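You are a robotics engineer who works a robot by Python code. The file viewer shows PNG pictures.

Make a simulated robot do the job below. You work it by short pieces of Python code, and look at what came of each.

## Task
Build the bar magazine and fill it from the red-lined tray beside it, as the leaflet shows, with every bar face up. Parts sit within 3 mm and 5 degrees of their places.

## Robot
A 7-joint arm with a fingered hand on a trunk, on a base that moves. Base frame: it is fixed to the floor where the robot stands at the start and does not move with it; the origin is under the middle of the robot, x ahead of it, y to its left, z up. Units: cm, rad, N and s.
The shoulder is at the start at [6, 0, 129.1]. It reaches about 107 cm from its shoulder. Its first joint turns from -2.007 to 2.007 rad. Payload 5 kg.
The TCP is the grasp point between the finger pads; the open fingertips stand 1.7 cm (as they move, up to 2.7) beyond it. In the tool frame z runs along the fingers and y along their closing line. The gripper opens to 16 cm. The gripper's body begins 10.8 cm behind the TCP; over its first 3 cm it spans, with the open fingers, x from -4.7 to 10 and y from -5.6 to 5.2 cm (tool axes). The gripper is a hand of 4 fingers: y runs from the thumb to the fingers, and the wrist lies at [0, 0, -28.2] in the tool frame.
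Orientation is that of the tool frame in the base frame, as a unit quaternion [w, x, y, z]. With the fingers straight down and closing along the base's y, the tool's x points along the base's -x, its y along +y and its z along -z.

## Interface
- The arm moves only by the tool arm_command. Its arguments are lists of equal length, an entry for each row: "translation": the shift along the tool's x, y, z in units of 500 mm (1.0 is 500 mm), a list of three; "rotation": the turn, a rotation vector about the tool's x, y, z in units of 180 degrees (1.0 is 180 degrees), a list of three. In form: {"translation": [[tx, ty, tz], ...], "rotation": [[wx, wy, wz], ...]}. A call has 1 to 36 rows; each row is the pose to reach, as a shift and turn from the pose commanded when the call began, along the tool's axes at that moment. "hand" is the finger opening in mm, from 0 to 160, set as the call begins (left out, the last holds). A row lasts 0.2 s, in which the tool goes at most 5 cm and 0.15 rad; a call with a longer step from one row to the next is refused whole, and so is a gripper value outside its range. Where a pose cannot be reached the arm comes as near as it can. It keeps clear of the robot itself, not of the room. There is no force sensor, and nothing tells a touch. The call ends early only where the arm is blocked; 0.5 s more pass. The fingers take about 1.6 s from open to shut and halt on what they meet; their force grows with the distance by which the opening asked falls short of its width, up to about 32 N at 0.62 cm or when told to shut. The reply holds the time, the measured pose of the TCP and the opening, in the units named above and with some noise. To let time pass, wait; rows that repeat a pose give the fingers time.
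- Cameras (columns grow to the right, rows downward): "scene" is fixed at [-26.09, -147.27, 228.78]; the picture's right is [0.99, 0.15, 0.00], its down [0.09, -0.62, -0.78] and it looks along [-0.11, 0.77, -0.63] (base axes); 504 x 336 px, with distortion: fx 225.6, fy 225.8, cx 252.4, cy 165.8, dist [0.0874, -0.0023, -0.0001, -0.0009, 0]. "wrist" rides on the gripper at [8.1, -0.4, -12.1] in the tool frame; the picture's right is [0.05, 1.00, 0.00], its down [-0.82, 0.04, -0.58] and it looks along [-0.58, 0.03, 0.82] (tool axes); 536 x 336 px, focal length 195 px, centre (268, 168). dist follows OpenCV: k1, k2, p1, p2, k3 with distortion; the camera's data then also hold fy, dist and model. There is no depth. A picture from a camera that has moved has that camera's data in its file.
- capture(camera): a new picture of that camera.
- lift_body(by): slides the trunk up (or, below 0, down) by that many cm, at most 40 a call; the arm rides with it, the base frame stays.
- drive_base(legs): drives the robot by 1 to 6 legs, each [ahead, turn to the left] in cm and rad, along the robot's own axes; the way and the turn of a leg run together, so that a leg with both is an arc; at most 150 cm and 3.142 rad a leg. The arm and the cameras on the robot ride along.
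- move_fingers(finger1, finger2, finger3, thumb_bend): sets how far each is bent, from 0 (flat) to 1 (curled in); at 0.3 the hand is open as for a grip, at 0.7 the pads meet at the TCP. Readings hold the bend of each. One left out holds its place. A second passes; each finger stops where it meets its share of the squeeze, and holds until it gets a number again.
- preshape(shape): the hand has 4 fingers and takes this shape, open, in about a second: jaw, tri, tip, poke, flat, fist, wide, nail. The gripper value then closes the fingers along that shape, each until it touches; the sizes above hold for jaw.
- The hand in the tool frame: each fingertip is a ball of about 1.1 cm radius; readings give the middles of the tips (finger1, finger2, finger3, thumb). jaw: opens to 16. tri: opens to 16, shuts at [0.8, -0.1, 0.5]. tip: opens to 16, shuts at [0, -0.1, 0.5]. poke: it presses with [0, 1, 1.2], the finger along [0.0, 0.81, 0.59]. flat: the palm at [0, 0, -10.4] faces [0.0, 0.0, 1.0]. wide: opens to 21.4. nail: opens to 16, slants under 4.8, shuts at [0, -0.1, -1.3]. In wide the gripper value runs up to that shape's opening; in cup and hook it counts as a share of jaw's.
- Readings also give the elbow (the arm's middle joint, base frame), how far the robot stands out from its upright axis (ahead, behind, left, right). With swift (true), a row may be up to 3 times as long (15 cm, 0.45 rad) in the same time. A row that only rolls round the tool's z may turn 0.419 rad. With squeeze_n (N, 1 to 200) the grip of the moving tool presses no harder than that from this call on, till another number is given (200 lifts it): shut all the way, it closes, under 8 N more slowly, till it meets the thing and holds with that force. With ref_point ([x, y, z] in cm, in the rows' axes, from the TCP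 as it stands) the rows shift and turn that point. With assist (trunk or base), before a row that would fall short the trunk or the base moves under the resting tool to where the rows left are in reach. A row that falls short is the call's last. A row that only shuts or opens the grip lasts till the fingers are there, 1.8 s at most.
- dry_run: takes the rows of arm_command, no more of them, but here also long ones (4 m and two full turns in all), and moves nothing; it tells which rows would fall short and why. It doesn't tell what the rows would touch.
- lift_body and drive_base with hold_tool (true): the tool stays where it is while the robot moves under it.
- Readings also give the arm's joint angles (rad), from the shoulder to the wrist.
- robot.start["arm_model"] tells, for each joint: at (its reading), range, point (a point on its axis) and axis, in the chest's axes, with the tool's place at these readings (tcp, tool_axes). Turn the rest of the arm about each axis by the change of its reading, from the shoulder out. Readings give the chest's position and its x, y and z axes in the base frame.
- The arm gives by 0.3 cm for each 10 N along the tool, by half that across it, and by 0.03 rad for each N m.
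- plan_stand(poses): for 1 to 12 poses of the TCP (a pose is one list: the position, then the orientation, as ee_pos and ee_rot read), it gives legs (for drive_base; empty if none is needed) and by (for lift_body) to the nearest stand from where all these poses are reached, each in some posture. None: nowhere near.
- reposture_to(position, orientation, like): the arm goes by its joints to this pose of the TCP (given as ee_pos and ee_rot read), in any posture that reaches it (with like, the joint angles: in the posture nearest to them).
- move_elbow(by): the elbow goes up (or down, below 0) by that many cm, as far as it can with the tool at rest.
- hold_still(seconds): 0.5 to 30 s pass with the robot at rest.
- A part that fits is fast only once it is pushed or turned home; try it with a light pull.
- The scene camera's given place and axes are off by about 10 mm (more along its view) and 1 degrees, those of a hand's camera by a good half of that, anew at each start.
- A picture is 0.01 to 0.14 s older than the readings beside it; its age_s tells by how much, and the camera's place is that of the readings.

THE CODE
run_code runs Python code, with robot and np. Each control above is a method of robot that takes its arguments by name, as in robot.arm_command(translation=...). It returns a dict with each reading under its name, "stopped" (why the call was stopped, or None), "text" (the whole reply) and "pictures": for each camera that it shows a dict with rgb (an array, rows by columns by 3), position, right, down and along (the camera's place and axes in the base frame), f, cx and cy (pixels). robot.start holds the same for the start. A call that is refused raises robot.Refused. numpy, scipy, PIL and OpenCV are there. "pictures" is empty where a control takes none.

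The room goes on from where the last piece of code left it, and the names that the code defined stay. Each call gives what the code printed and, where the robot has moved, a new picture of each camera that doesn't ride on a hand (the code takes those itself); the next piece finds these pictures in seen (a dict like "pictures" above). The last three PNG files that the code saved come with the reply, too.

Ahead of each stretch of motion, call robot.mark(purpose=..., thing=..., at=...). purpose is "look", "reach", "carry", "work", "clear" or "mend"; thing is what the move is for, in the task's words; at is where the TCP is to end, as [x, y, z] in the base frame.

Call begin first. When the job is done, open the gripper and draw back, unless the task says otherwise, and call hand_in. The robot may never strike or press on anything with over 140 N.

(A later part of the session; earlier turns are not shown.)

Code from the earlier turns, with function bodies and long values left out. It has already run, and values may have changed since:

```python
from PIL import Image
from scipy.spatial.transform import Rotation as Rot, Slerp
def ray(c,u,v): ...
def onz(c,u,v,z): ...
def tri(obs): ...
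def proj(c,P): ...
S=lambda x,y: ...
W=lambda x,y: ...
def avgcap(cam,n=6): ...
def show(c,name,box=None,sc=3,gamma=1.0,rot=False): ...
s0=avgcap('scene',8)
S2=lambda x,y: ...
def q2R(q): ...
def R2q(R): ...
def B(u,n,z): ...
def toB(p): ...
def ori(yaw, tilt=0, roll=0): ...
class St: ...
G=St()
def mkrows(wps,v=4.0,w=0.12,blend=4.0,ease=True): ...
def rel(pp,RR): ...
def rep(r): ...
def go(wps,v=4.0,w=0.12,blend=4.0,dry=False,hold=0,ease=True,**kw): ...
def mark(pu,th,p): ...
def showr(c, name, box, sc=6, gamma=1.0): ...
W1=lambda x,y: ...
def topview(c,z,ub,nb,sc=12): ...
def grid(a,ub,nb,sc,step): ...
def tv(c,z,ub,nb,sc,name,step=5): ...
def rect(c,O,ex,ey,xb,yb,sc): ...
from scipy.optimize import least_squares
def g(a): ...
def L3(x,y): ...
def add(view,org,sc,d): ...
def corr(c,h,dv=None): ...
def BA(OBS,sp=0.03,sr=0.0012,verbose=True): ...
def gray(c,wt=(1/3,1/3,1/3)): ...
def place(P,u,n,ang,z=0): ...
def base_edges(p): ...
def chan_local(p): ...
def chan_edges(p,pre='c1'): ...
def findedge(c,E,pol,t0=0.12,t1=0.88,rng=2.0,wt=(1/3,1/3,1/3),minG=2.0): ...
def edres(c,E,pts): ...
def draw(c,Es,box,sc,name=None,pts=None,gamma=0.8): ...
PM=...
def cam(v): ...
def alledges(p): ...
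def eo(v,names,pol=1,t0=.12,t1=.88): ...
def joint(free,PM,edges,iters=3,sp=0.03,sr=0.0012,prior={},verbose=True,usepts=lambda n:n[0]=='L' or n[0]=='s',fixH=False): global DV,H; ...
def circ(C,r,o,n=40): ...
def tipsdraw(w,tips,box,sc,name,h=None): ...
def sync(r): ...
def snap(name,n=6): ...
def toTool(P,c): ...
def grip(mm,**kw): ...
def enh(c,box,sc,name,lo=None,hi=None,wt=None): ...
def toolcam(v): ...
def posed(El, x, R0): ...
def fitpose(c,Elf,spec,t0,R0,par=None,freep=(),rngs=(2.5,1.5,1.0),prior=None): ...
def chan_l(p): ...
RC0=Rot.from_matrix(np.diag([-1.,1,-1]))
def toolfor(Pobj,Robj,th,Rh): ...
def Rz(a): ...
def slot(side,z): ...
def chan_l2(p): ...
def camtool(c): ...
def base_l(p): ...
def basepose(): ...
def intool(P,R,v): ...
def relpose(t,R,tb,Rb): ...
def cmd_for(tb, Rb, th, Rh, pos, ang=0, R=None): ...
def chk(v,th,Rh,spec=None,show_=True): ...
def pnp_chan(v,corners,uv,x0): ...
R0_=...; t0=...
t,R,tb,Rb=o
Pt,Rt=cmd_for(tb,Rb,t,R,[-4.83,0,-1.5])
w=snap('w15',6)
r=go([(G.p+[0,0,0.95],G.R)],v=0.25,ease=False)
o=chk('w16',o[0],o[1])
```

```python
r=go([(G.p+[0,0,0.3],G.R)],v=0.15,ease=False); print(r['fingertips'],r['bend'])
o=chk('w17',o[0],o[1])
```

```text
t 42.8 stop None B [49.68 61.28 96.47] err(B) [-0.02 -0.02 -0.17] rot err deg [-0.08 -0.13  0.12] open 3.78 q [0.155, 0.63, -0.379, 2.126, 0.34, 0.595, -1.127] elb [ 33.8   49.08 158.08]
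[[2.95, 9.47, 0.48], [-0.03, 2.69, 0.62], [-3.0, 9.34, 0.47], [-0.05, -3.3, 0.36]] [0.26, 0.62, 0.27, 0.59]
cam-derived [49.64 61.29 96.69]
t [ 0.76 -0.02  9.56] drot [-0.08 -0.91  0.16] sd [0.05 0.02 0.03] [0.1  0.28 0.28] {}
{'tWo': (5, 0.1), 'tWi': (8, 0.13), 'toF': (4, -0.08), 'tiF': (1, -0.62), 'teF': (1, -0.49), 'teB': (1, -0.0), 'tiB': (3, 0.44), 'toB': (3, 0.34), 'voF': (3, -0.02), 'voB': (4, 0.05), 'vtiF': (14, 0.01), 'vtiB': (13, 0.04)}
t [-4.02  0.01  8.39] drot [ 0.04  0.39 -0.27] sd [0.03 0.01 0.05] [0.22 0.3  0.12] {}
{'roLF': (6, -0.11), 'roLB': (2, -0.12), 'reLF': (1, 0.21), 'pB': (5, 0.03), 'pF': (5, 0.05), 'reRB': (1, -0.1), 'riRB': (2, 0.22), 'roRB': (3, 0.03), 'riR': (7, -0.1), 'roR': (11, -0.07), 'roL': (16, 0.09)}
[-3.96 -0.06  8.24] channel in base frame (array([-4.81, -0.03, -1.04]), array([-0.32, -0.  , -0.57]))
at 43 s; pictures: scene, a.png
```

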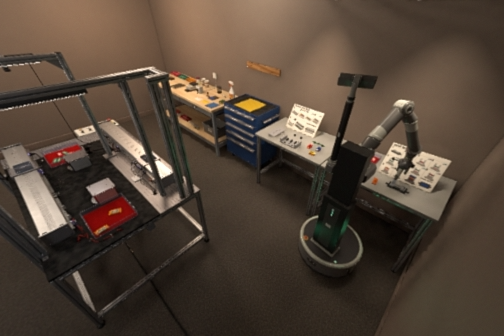

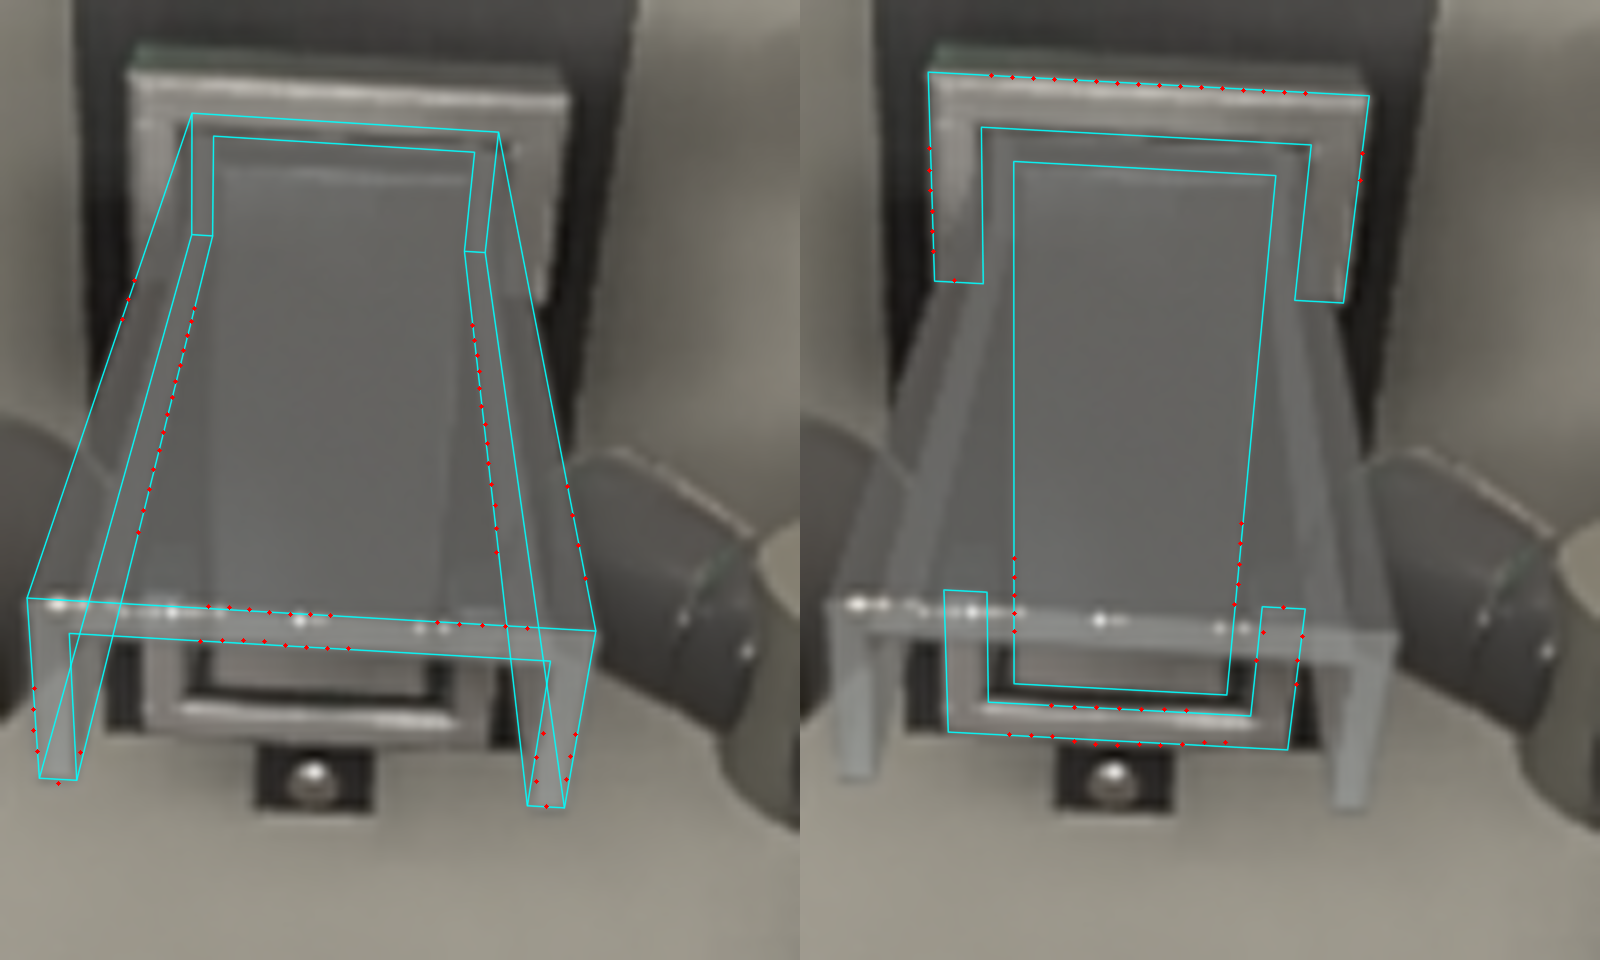

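```python
p0=G.p.copy()
mark('mend','first channel',p0+[0,0,0.4])
r=go([(p0+[0,0,1.35],G.R),(p0+[0,0,1.35],G.R),(p0+[0,0,0.4],G.R)],v=0.35,blend=0,ease=False); print(r['fingertips'],r['bend'])
o=chk('w18',o[0],o[1])
```

```text
t 44.5 stop None B [49.71 61.36 96.91] err(B) [ 0.    0.07 -0.13] rot err deg [-0.09 -0.13 -0.02] open 3.78 q [0.152, 0.621, -0.384, 2.126, 0.328, 0.606, -1.122] elb [ 33.68  48.85 158.37]
[[2.95, 9.47, 0.48], [-0.03, 2.69, 0.62], [-3.0, 9.34, 0.47], [-0.05, -3.3, 0.36]] [0.26, 0.62, 0.27, 0.59]
cam-derived [49.7  61.36 97.  ]
t [ 0.77 -0.02  9.57] drot [-0.02  0.12  0.05] sd [0.05 0.02 0.03] [0.1 0.3 0.3] {}
{'tWo': (5, 0.1), 'tWi': (8, 0.12), 'toF': (4, -0.1), 'tiF': (1, -0.6), 'teF': (1, -0.47), 'teB': (1, 0.02), 'tiB': (3, 0.49), 'toB': (3, 0.42), 'voF': (4, 0.06), 'voB': (4, 0.05), 'vtiF': (14, 0.05), 'vtiB': (14, 0.04)}
t [-4.02  0.02  8.81] drot [ 0.02  0.44 -0.09] sd [0.03 0.01 0.06] [0.22 0.32 0.12] {}
{'roLF': (6, -0.11), 'roLB': (2, -0.14), 'reLF': (1, 0.28), 'pB': (7, -0.04), 'pF': (5, -0.02), 'reRB': (1, -0.08), 'riRB': (1, 0.18), 'roRB': (3, 0.15), 'riR': (7, -0.1), 'roR': (11, -0.07), 'roL': (16, 0.11)}
[-3.94 -0.12  8.68] channel in base frame (array([-4.81, -0.03, -0.64]), array([-0.31,  0.06, -0.58]))
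at 45 s; pictures: scene, a.png
```

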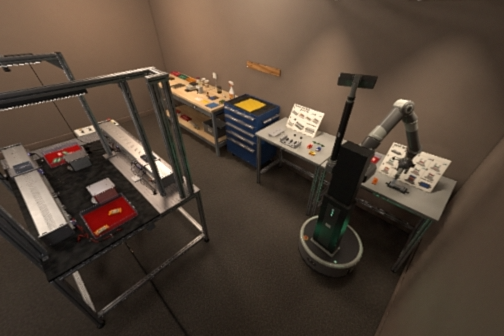

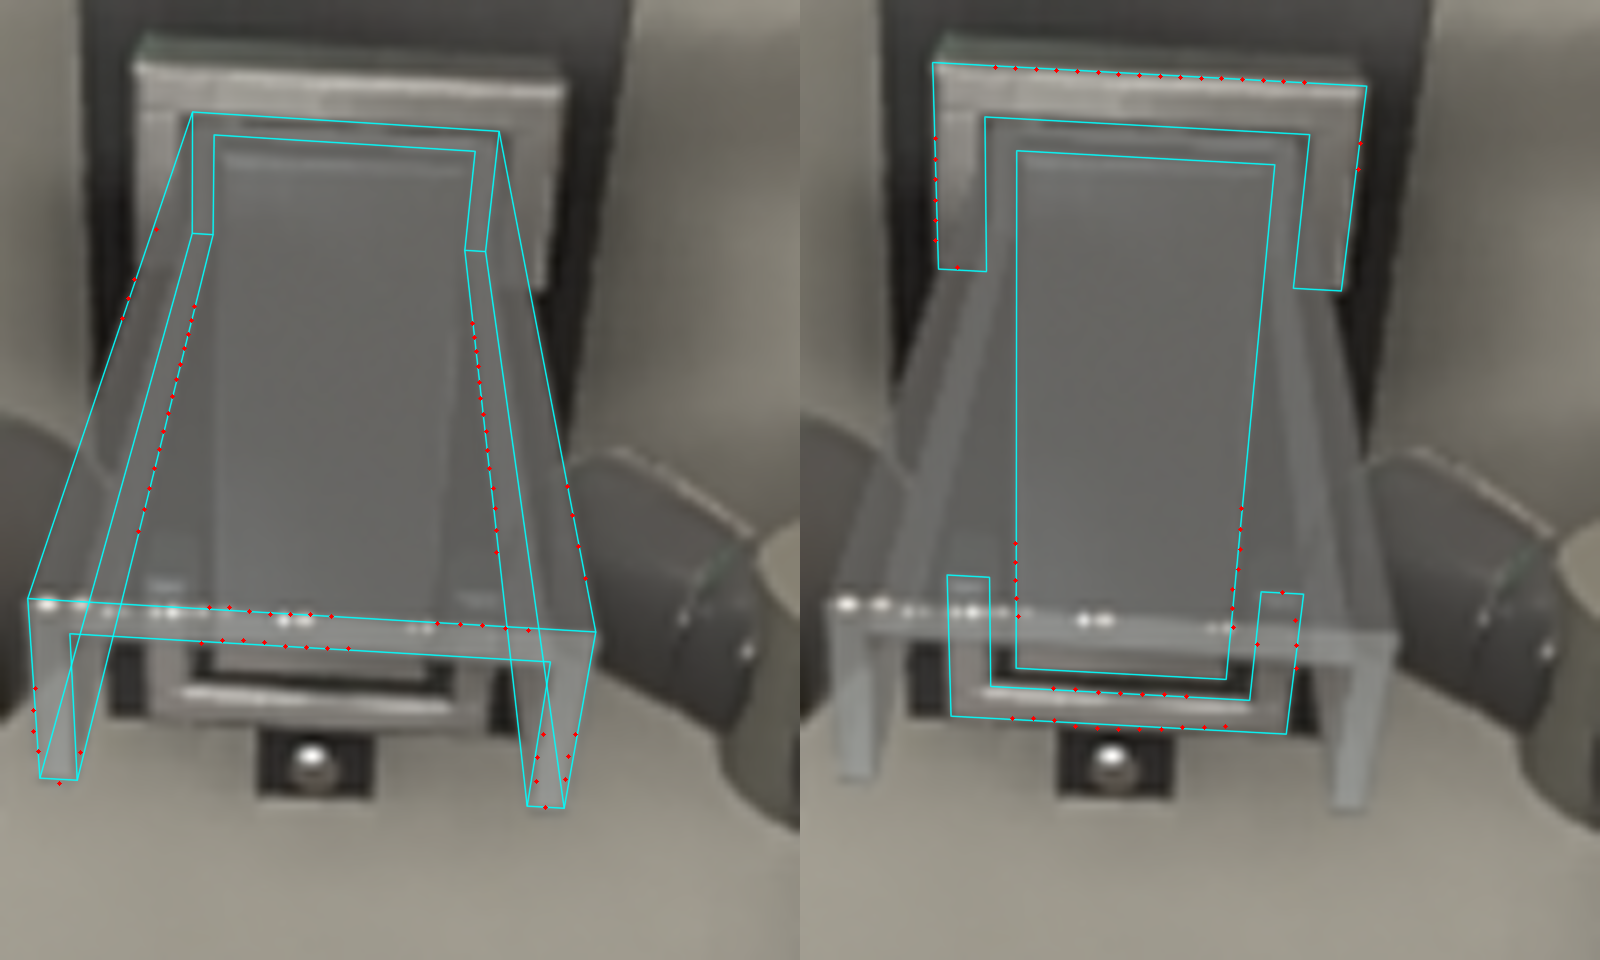

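```python
mark('work','first channel',G.p+[0,0,-2.3])
r=go([(G.p+[0,0,-2.3],G.R)],v=0.35,ease=False,hold=1); print(r['fingertips'],r['bend'])
o=chk('w19',o[0]+[0,0,-.2],o[1])
```

```text
t 46.2 stop None B [49.77 61.3  95.88] err(B) [0.07 0.   1.14] rot err deg [-0.05 -0.24 -0.02] open 3.99 q [0.168, 0.654, -0.365, 2.114, 0.347, 0.581, -1.124] elb [ 34.26  49.66 157.4 ]
[[2.95, 9.47, 0.48], [-0.03, 2.62, 0.47], [-3.0, 9.34, 0.47], [-0.04, -3.36, 0.35]] [0.26, 0.63, 0.27, 0.59]
cam-derived [49.75 61.44 95.92]
t [ 0.88 -0.07  9.35] drot [-0.02  0.49 -0.1 ] sd [0.05 0.02 0.02] [0.1  0.29 0.31] {}
{'tWo': (4, 0.17), 'tWi': (8, 0.1), 'toF': (4, -0.09), 'tiF': (1, -0.66), 'teF': (1, -0.47), 'teB': (1, 0.05), 'tiB': (3, 0.33), 'toB': (3, 0.36), 'voF': (2, -0.01), 'voB': (4, 0.04), 'vtiF': (14, 0.02), 'vtiB': (14, 0.04)}
t [-3.93 -0.09  7.67] drot [-0.06  0.33  0.  ] sd [0.02 0.01 0.05] [0.23 0.26 0.12] {}
{'roLF': (6, -0.12), 'roLB': (2, -0.1), 'reLF': (1, 0.07), 'pB': (7, 0.08), 'pF': (5, -0.02), 'reRB': (1, 0.22), 'riRB': (1, 0.31), 'roRB': (3, 0.07), 'riR': (8, -0.22), 'roR': (10, -0.09), 'roL': (17, 0.05)}
[-3.83 -0.09  7.66] channel in base frame (array([-4.85, -0.01, -1.56]), array([-0.33,  0.57, -0.4 ]))
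at 46 s; pictures: scene, a.png
```

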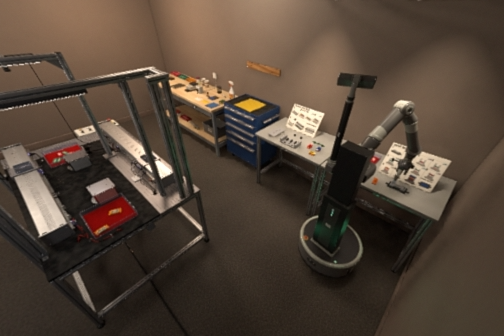

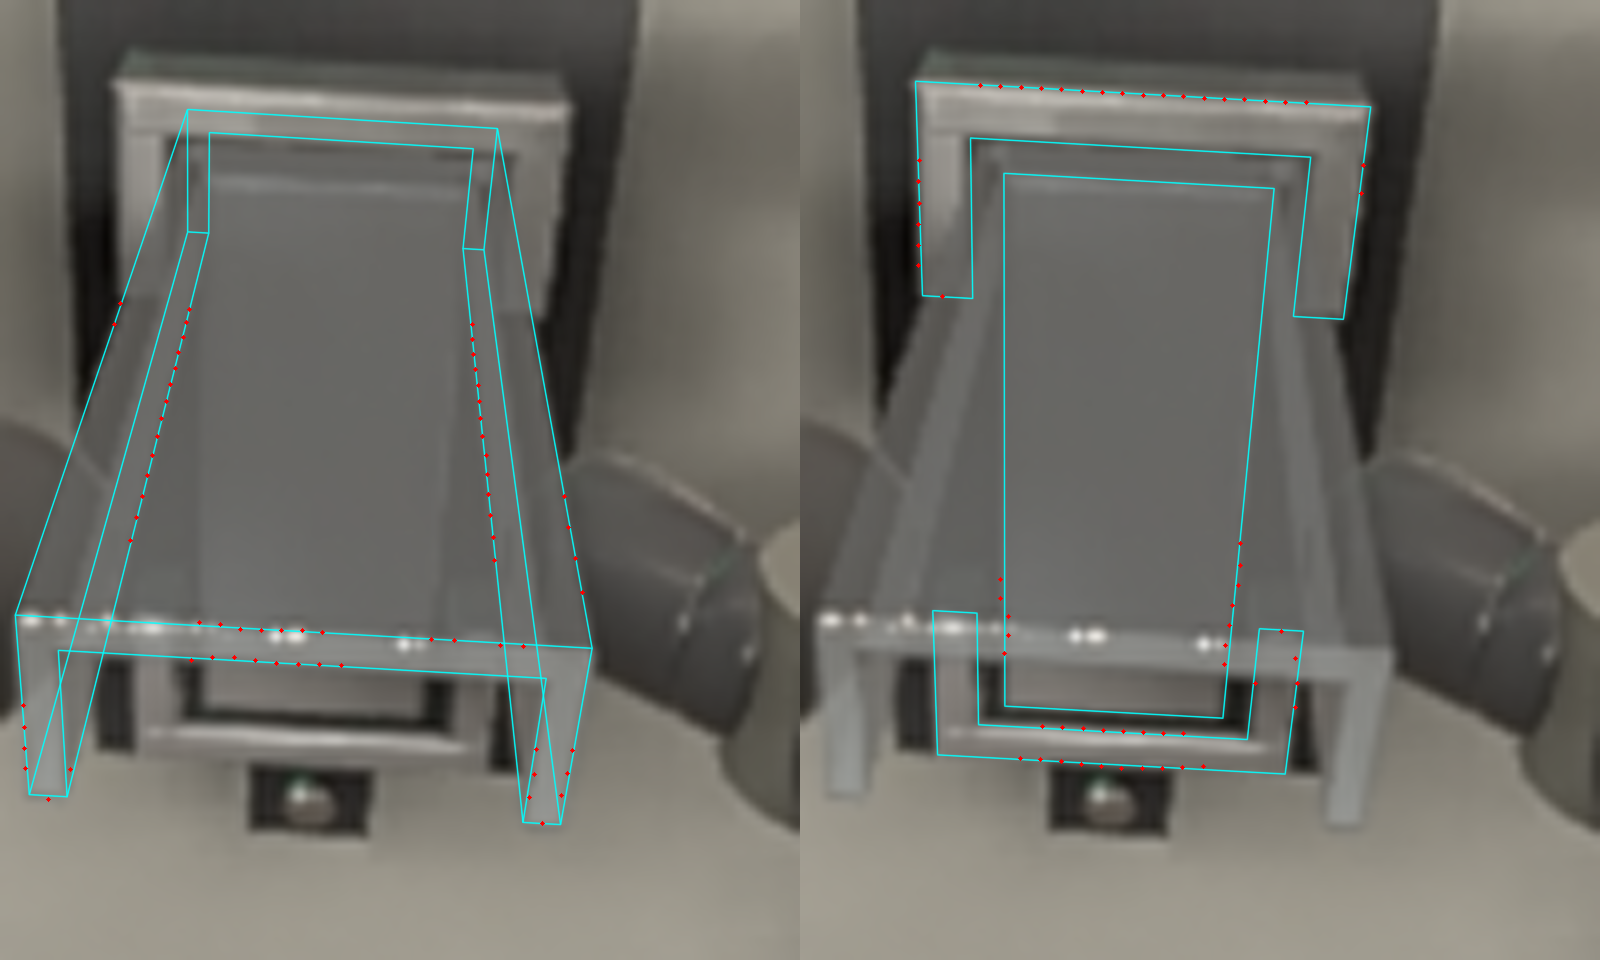

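```python
mark('work','first channel',G.p+[0,0,1.6])
r=go([(G.p+[0,0,1.6],G.R)],v=0.35,ease=False); print(r['fingertips'],r['bend'])
o=chk('w20',o[0],o[1])
```

```text
t 47.6 stop None B [49.56 61.36 96.11] err(B) [-0.15  0.07 -0.23] rot err deg [ 0.03 -0.1   0.12] open 3.92 q [0.166, 0.637, -0.367, 2.126, 0.34, 0.583, -1.122] elb [ 33.83  49.12 158.13]
[[2.95, 9.47, 0.48], [-0.03, 2.62, 0.47], [-3.0, 9.34, 0.47], [0.01, -3.39, 0.25]] [0.26, 0.63, 0.27, 0.59]
cam-derived [49.6  61.28 96.27]
t [ 0.81 -0.02  9.51] drot [-0.53 -0.36 -0.27] sd [0.05 0.02 0.02] [0.1  0.27 0.26] {}
{'tWo': (5, 0.01), 'tWi': (8, 0.03), 'toF': (3, -0.03), 'tiF': (1, -0.59), 'teF': (1, -0.17), 'teB': (1, -0.09), 'tiB': (1, 0.34), 'toB': (3, 0.27), 'voF': (3, -0.03), 'voB': (4, -0.04), 'vtiF': (14, 0.02), 'vtiB': (14, 0.02)}
t [-4.02 -0.01  7.99] drot [-0.05  0.56 -0.  ] sd [0.03 0.01 0.06] [0.23 0.33 0.12] {}
{'roLF': (6, -0.17), 'roLB': (2, -0.12), 'reLF': (1, 0.61), 'pB': (7, -0.04), 'pF': (5, 0.16), 'reRB': (1, 0.25), 'riRB': (1, 0.32), 'roRB': (2, 0.27), 'riR': (7, -0.22), 'roR': (10, -0.08), 'roL': (17, 0.08)}
[-4.07 -0.17  7.88] channel in base frame (array([-4.86, -0.05, -1.41]), array([0.3 , 0.12, 0.02]))
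at 48 s; pictures: scene, a.png
```

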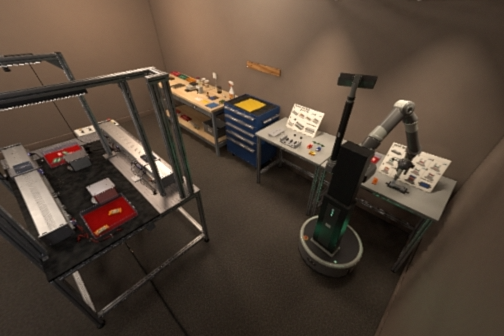

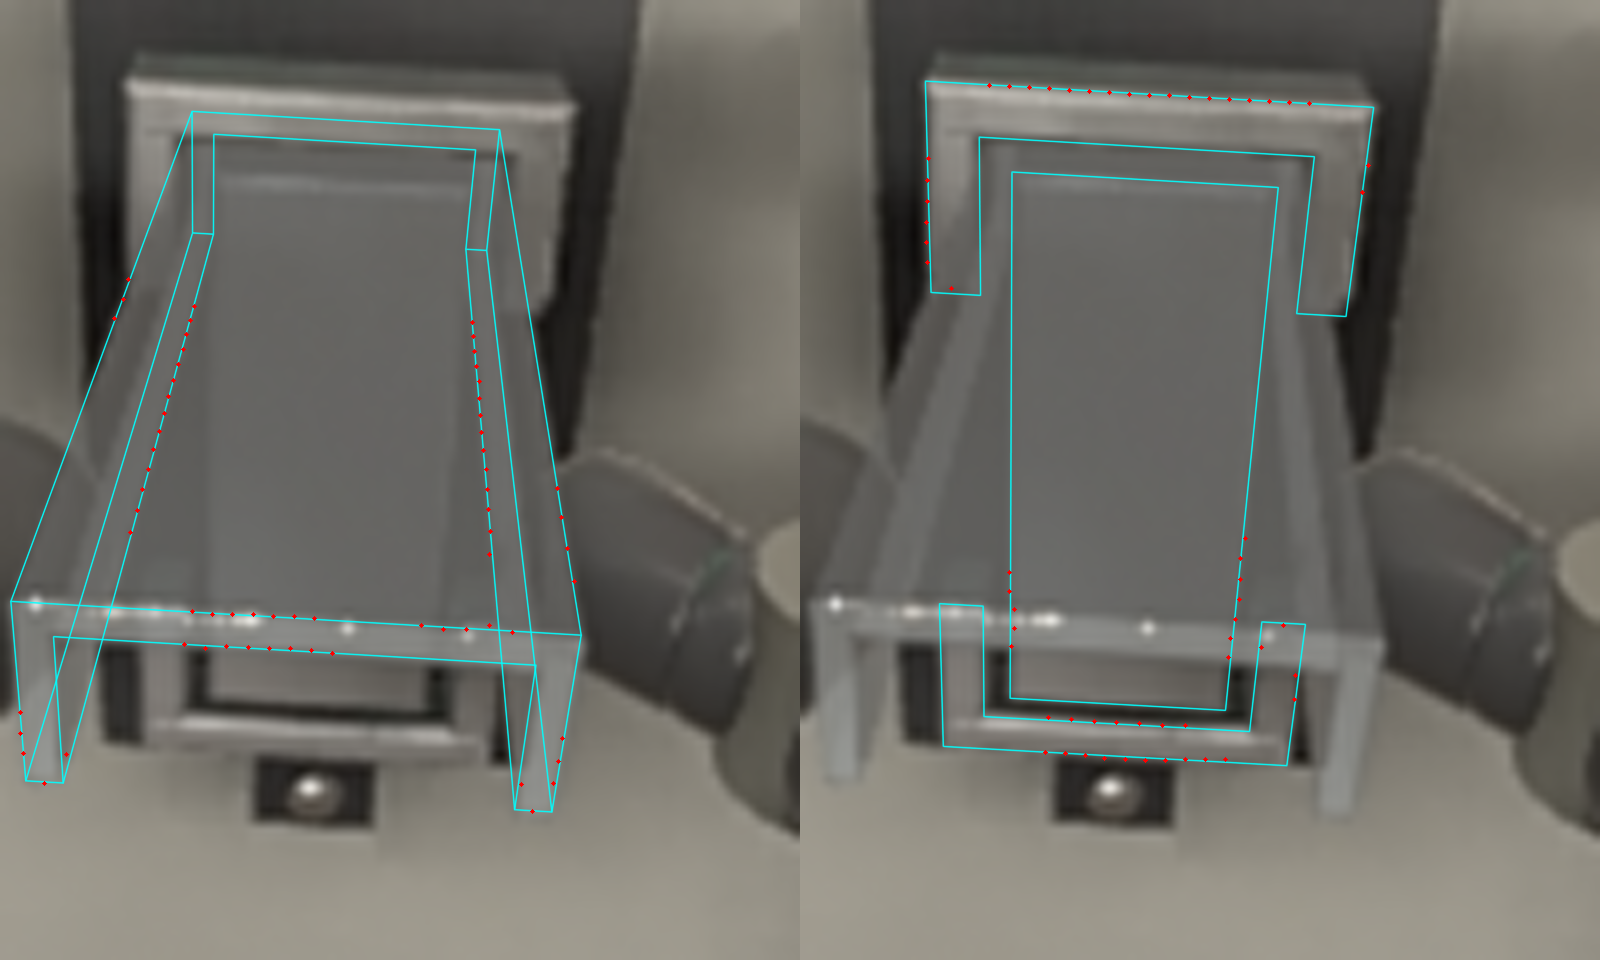

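```python
r=go([(G.p+[0,0,0.25],G.R)],v=0.15,ease=False); print(r['fingertips'],r['bend'])
o=chk('w21',o[0],o[1])
```

```text
t 48.3 stop None B [49.59 61.28 96.32] err(B) [-0.11 -0.01 -0.27] rot err deg [ 0.02 -0.1  -0.02] open 3.92 q [0.161, 0.63, -0.37, 2.128, 0.335, 0.588, -1.121] elb [ 33.95  49.01 158.31]
[[2.95, 9.47, 0.48], [-0.03, 2.62, 0.47], [-3.0, 9.34, 0.47], [0.01, -3.39, 0.25]] [0.26, 0.63, 0.27, 0.59]
cam-derived [49.51 61.29 96.56]
t [ 0.78 -0.04  9.52] drot [ 0.14 -0.16  0.06] sd [0.06 0.02 0.03] [0.11 0.31 0.35] {}
{'tWo': (4, 0.31), 'tWi': (8, 0.11), 'toF': (3, -0.11), 'tiF': (1, -0.61), 'teF': (1, -0.48), 'teB': (1, 0.21), 'tiB': (3, 0.39), 'toB': (3, 0.35), 'voF': (4, -0.04), 'voB': (4, 0.01), 'vtiF': (14, -0.0), 'vtiB': (13, -0.01)}
t [-4.07 -0.02  8.28] drot [-0.05  0.53 -0.  ] sd [0.03 0.01 0.06] [0.23 0.33 0.11] {}
{'roLF': (6, -0.09), 'roLB': (2, -0.09), 'reLF': (1, 0.27), 'pB': (7, -0.01), 'pF': (5, -0.1), 'reRB': (1, 0.01), 'riRB': (1, 0.15), 'roRB': (3, -0.1), 'riR': (7, -0.22), 'roR': (10, -0.08), 'roL': (16, 0.11)}
[-4.04 -0.07  8.09] channel in base frame (array([-4.88, -0.04, -1.13]), array([ 0.15,  0.  , -0.18]))
at 48 s; pictures: scene, a.png
```

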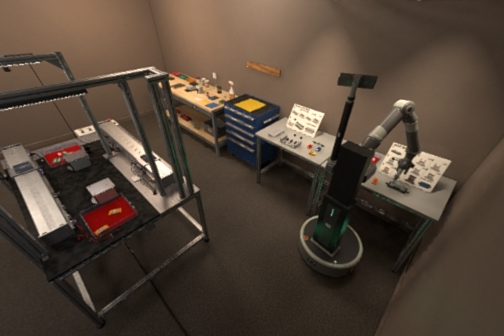

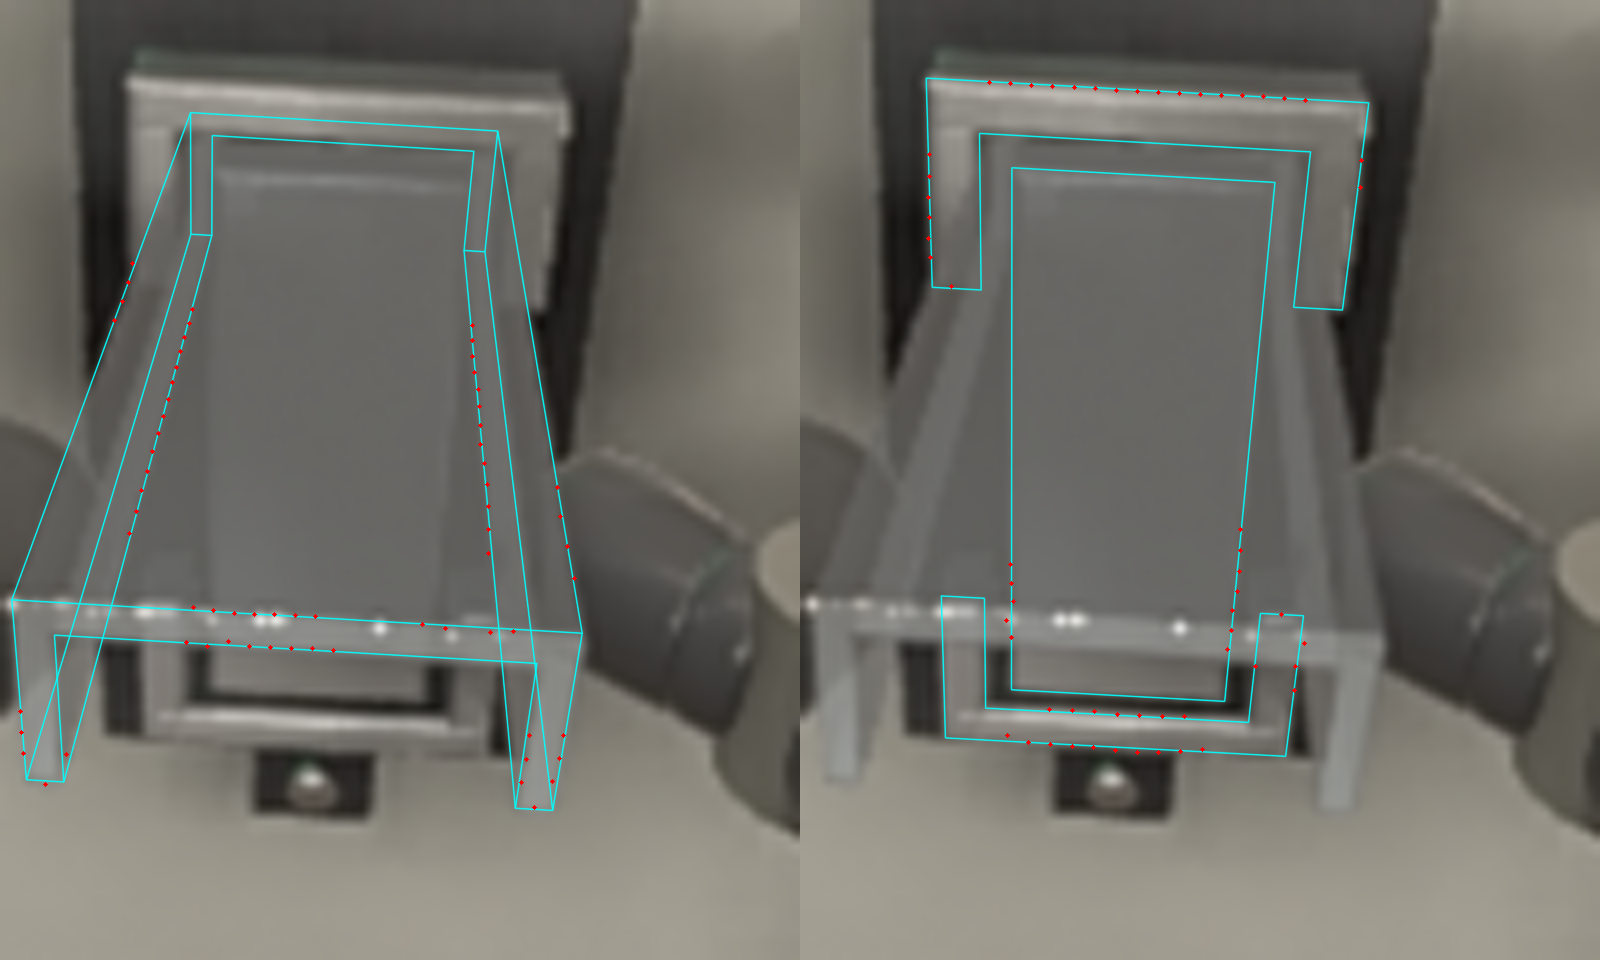

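```python
mark('carry','first channel',G.p+[0,0,-0.6])
r=go([(G.p+[0,0,-0.6],G.R)],v=0.3,ease=False)
mark('clear','first channel',G.p+[0,0,6])
r=grip(75)
w=snap('w22',6); show(w,'a.png',(140,60,400,260),5)
```

```text
t 48.9 stop None B [49.59 61.27 95.94] err(B) [-0.11 -0.03 -0.05] rot err deg [ 0.05 -0.21 -0.13] open 3.92 q [0.166, 0.642, -0.363, 2.122, 0.342, 0.581, -1.121] elb [ 34.28  49.44 157.7 ]
t 50.4 stop None B [49.57 61.24 95.89] err(B) [-0.13 -0.05 -0.1 ] rot err deg [-0.09 -0.13 -0.13] open 7.47 q [0.166, 0.644, -0.363, 2.122, 0.342, 0.581, -1.121] elb [ 34.28  49.44 157.7 ]
[[3.03, 12.53, -1.5], [-0.04, 4.82, 0.63], [-3.04, 12.37, -1.43], [-0.04, -5.03, 0.42]] [0.01, 0.51, 0.02, 0.51]
at 50 s; pictures: scene, a.png
```

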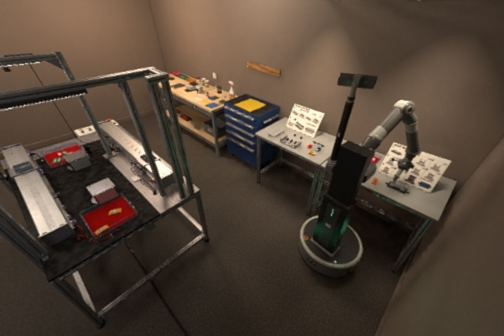

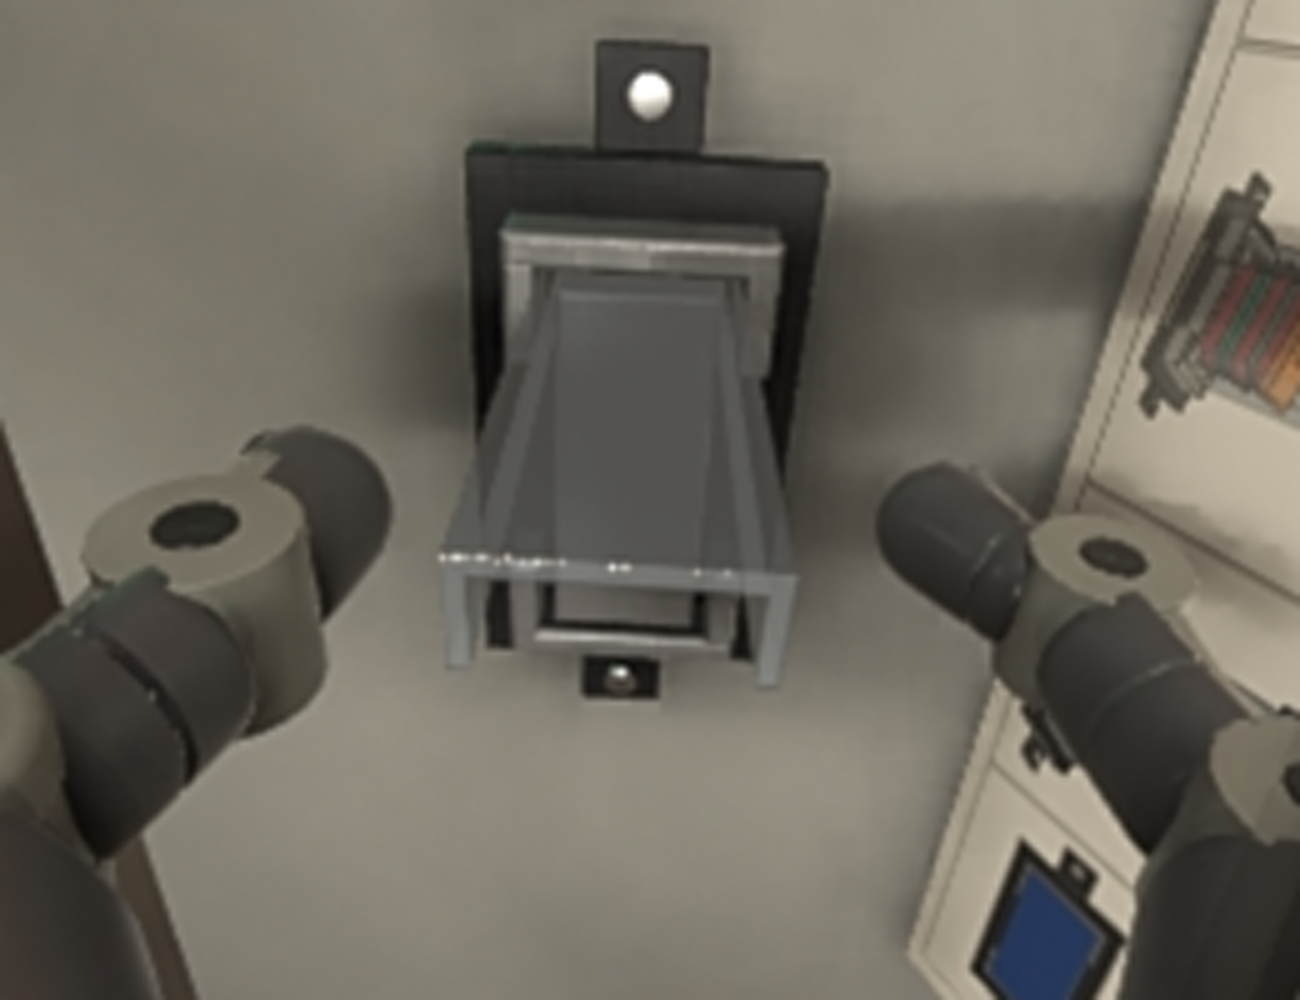

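```python
P3_=B(8,57,109); R3=ori(70)
wp=[(B(49.7,61.3,104),G.R),(B(30,61,109),ori(30)),(P3_,R3)]
go(wp,dry=True,blend=4)
```

```text
14 rows: every row is in reach
fingertips at the last pose, as now bent (base frame): [[29.6, 50.6, 110.4], [36.5, 46.0, 108.3], [34.6, 54.0, 110.3], [42.1, 38.0, 108.5]]
at 50 s; pictures: scene
```

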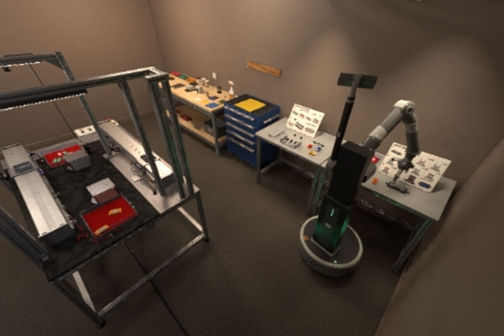

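```python
mark('reach','second channel',P3_)
r=go(wp,blend=4,hand=100)
w=snap('w23',8); show(w,'a.png',None,3,1.0,True)
tv(cam('w23'),85.7,(-25,45),(38,100),20,'b.png');
```

```text
t 53.7 stop None B [  7.96  56.77 108.76] err(B) [-0.04 -0.23 -0.24] rot err deg [0.   0.   0.01] open 9.74 q [-0.686, 0.18, -0.089, 2.33, -0.164, 0.735, -0.918] elb [ 20.61  33.44 166.09]
at 54 s; pictures: scene, a.png, b.png
```

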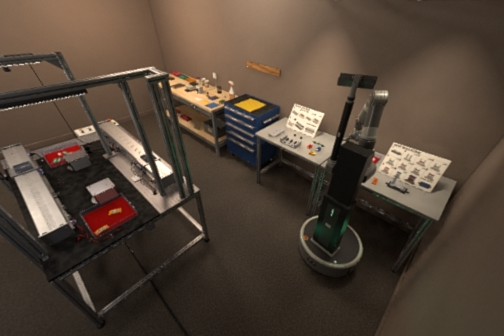

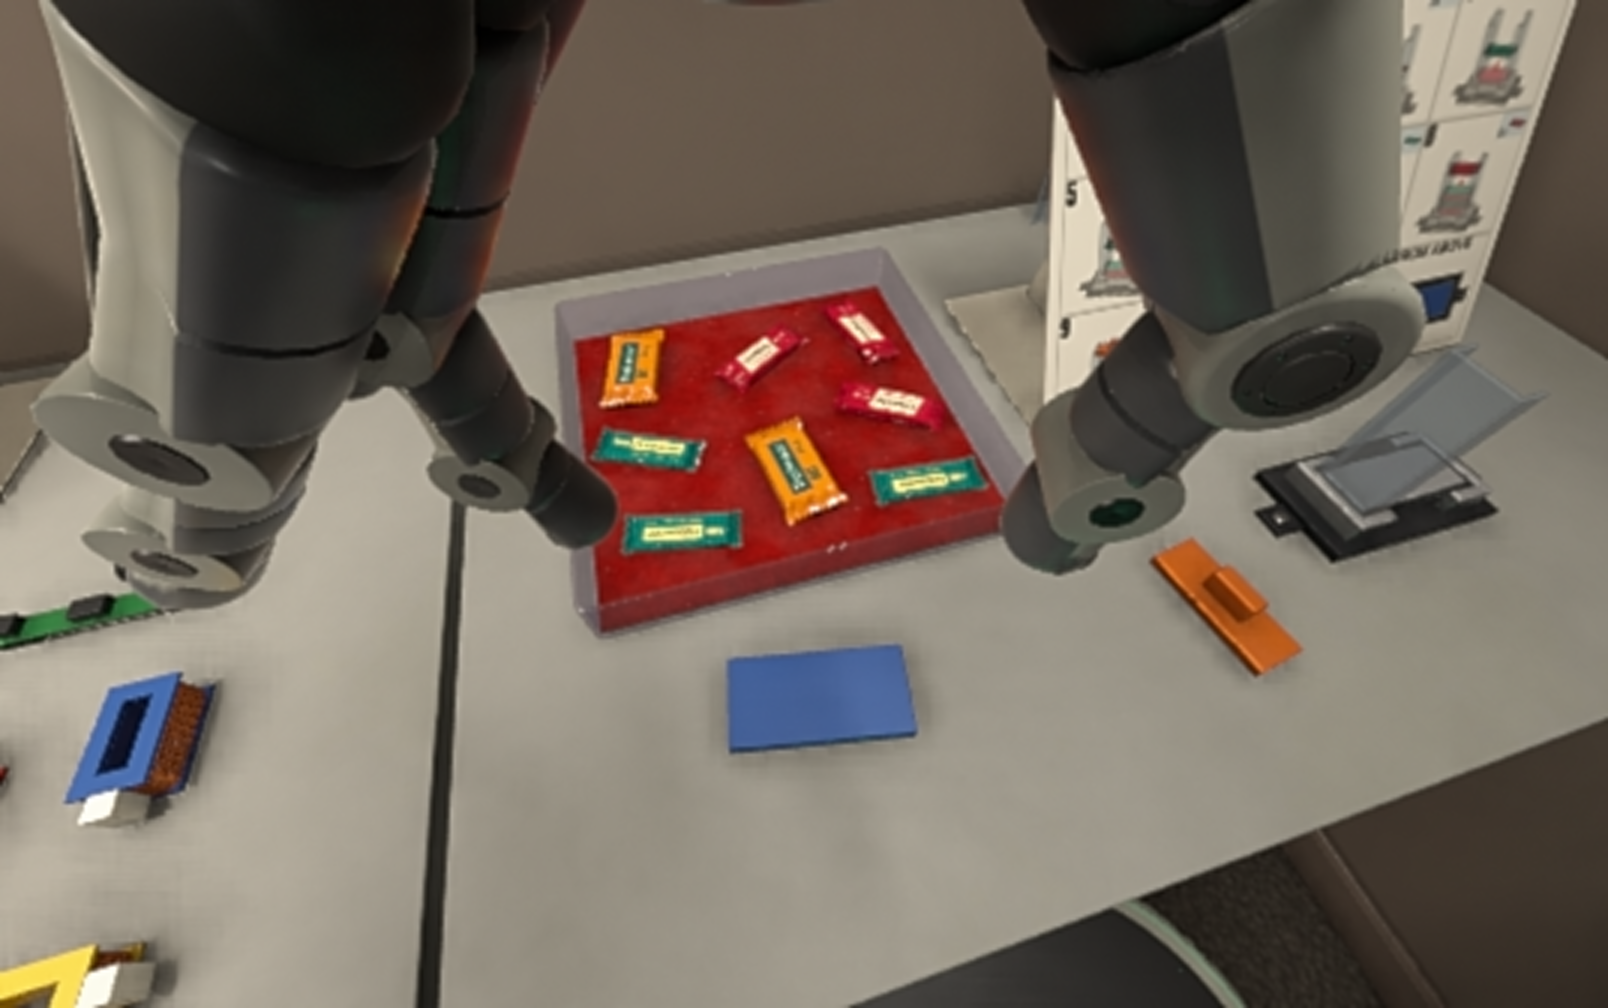

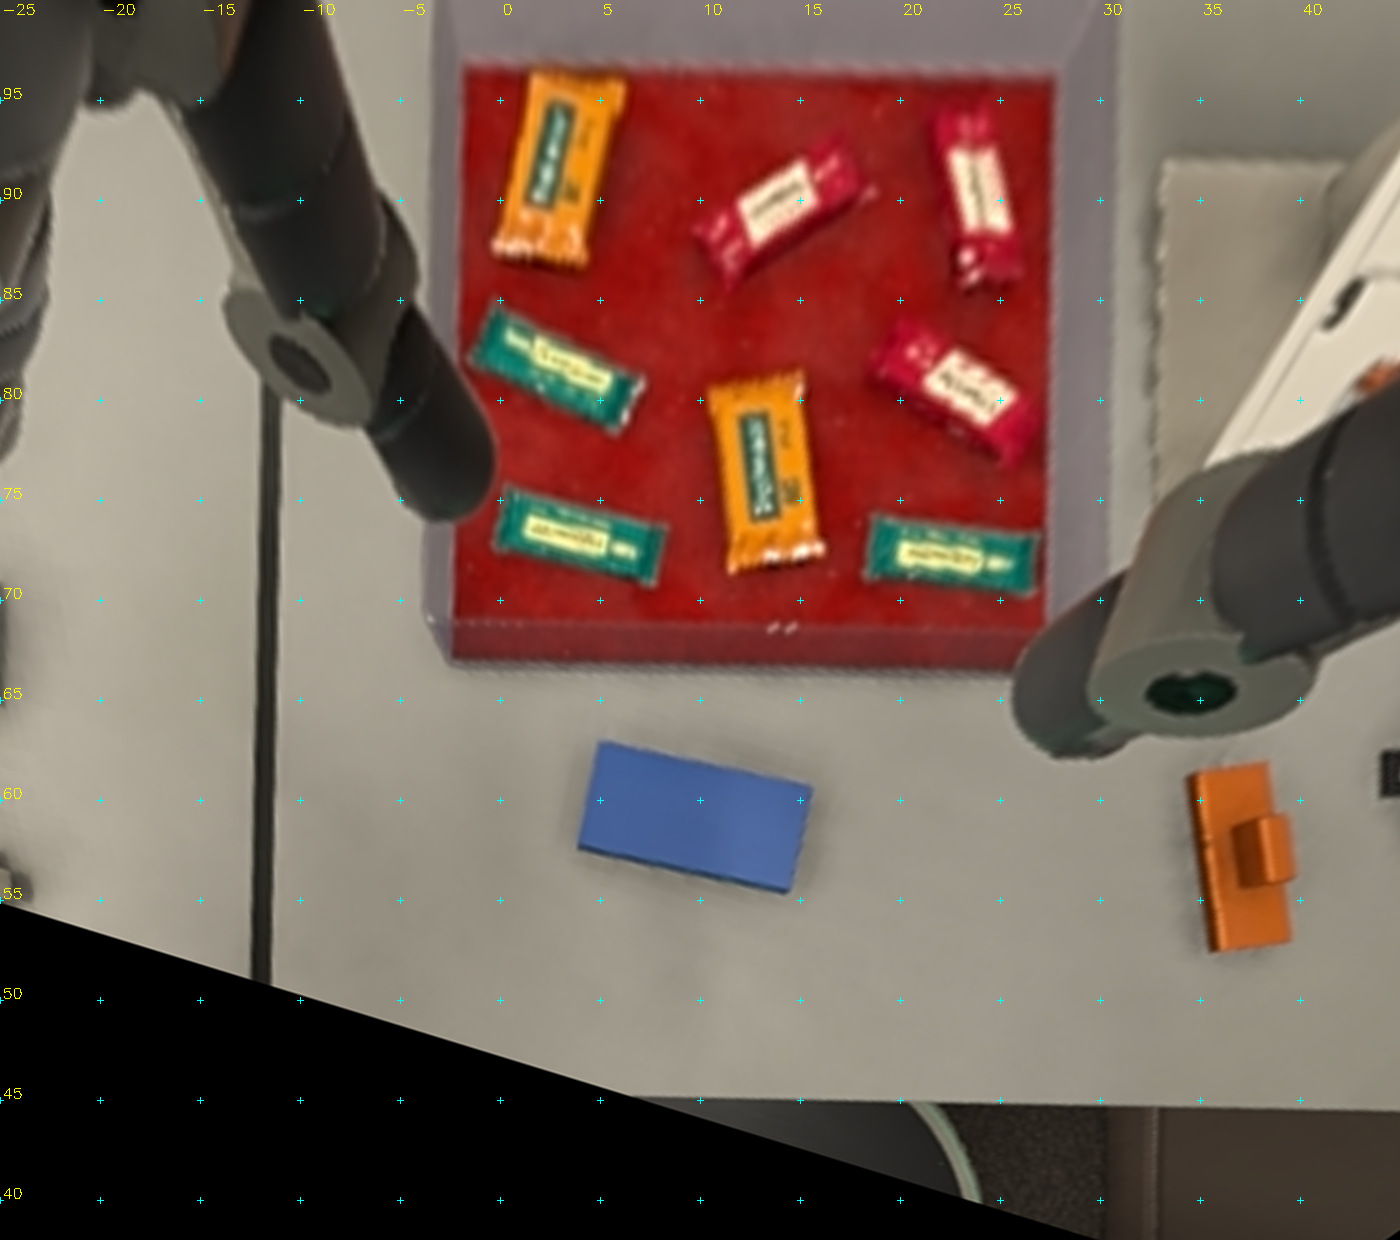

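```python
w23=snap('w23',16)
showr(w23,'a.png',(300,10,390,150),9)
print(toB(onz(cam('w23'),536-1033/3,336-225/3,85.75)))
s3=avgcap('scene',8); show(s3,'b.png',(360,130,460,215),12,0.8)
for n,a in [('back edge',(1000,208)),('back edge2',(500,293)),('foot BL',(948,298)),('foot',(1030,287))]:
    print(n,toB(onz(cam('w23'),536-a[0]/3,336-a[1]/3,85.75)))
```

```text
[ 48.24 101.34  85.75]
back edge [ 46.47 105.64  85.75]
back edge2 [ -8.27 106.2   85.75]
foot BL [33.67 92.18 85.75]
foot [42.2  91.37 85.75]
at 54 s; pictures: a.png, b.png
```

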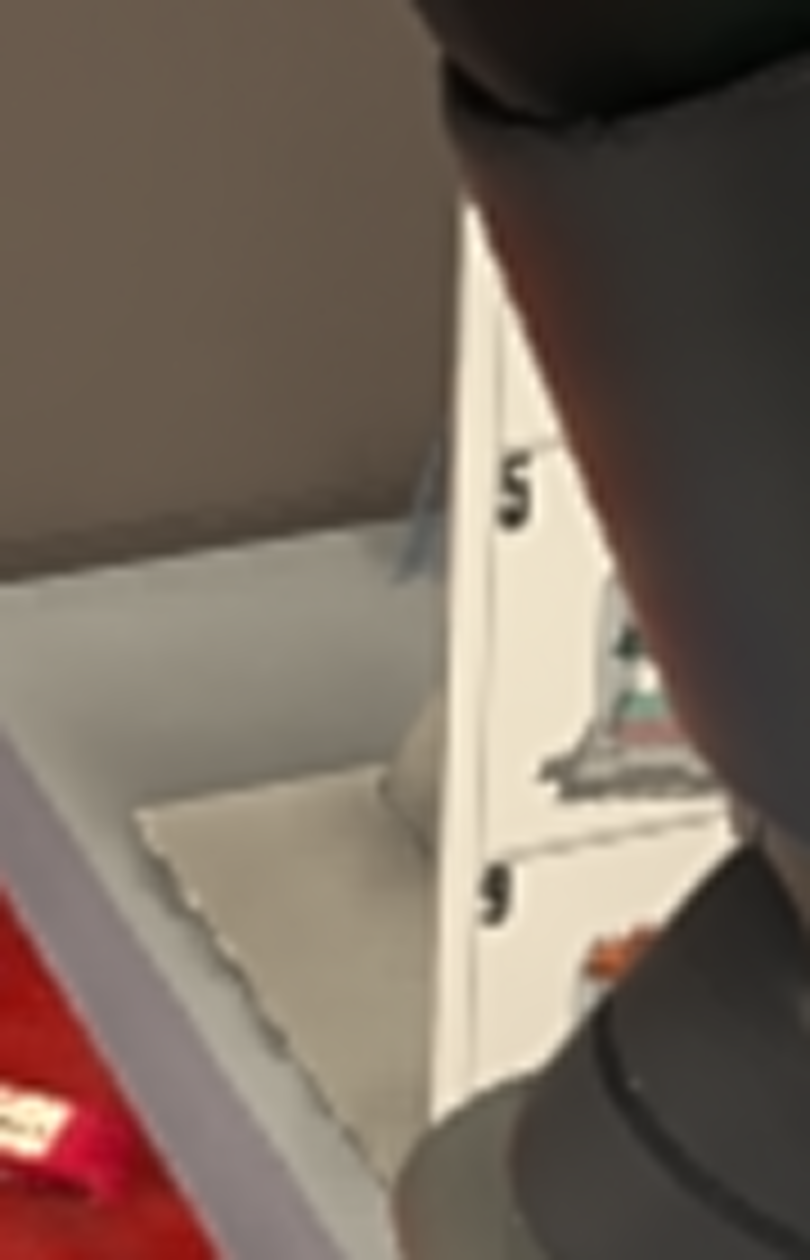

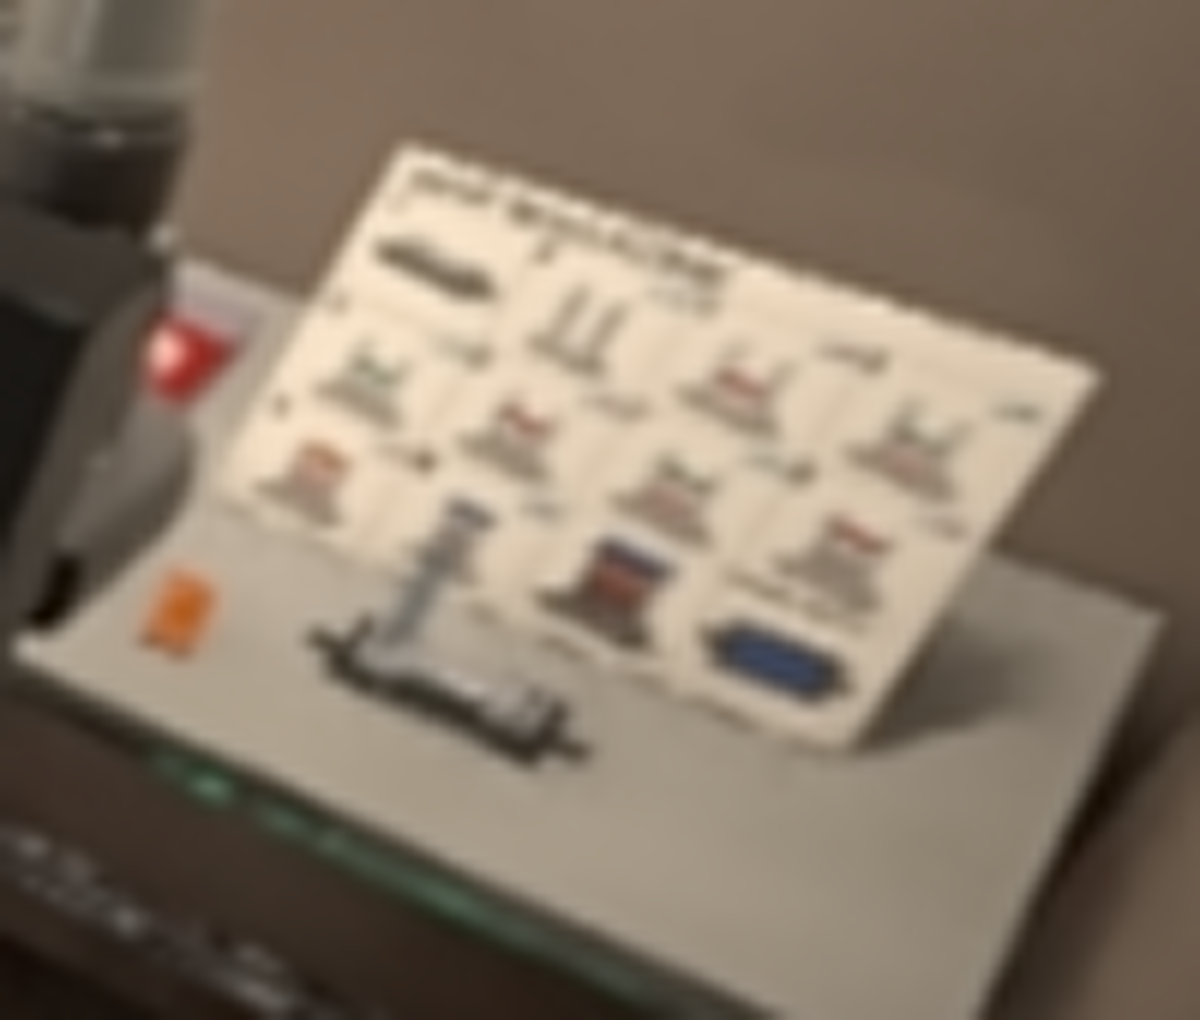

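```python
show(s0,'a.png',(130,0,504,336),4,0.5)
tv(s0,0,(-130,120),(20,150),6,None,10)
a=topview(s0,0,(-130,120),(20,150),6); a=255*(np.clip(a,0,255)/255)**0.45
Image.fromarray(grid(a,(-130,120),(20,150),6,10)).save('b.png')
```

```text
at 54 s; pictures: a.png, b.png
```

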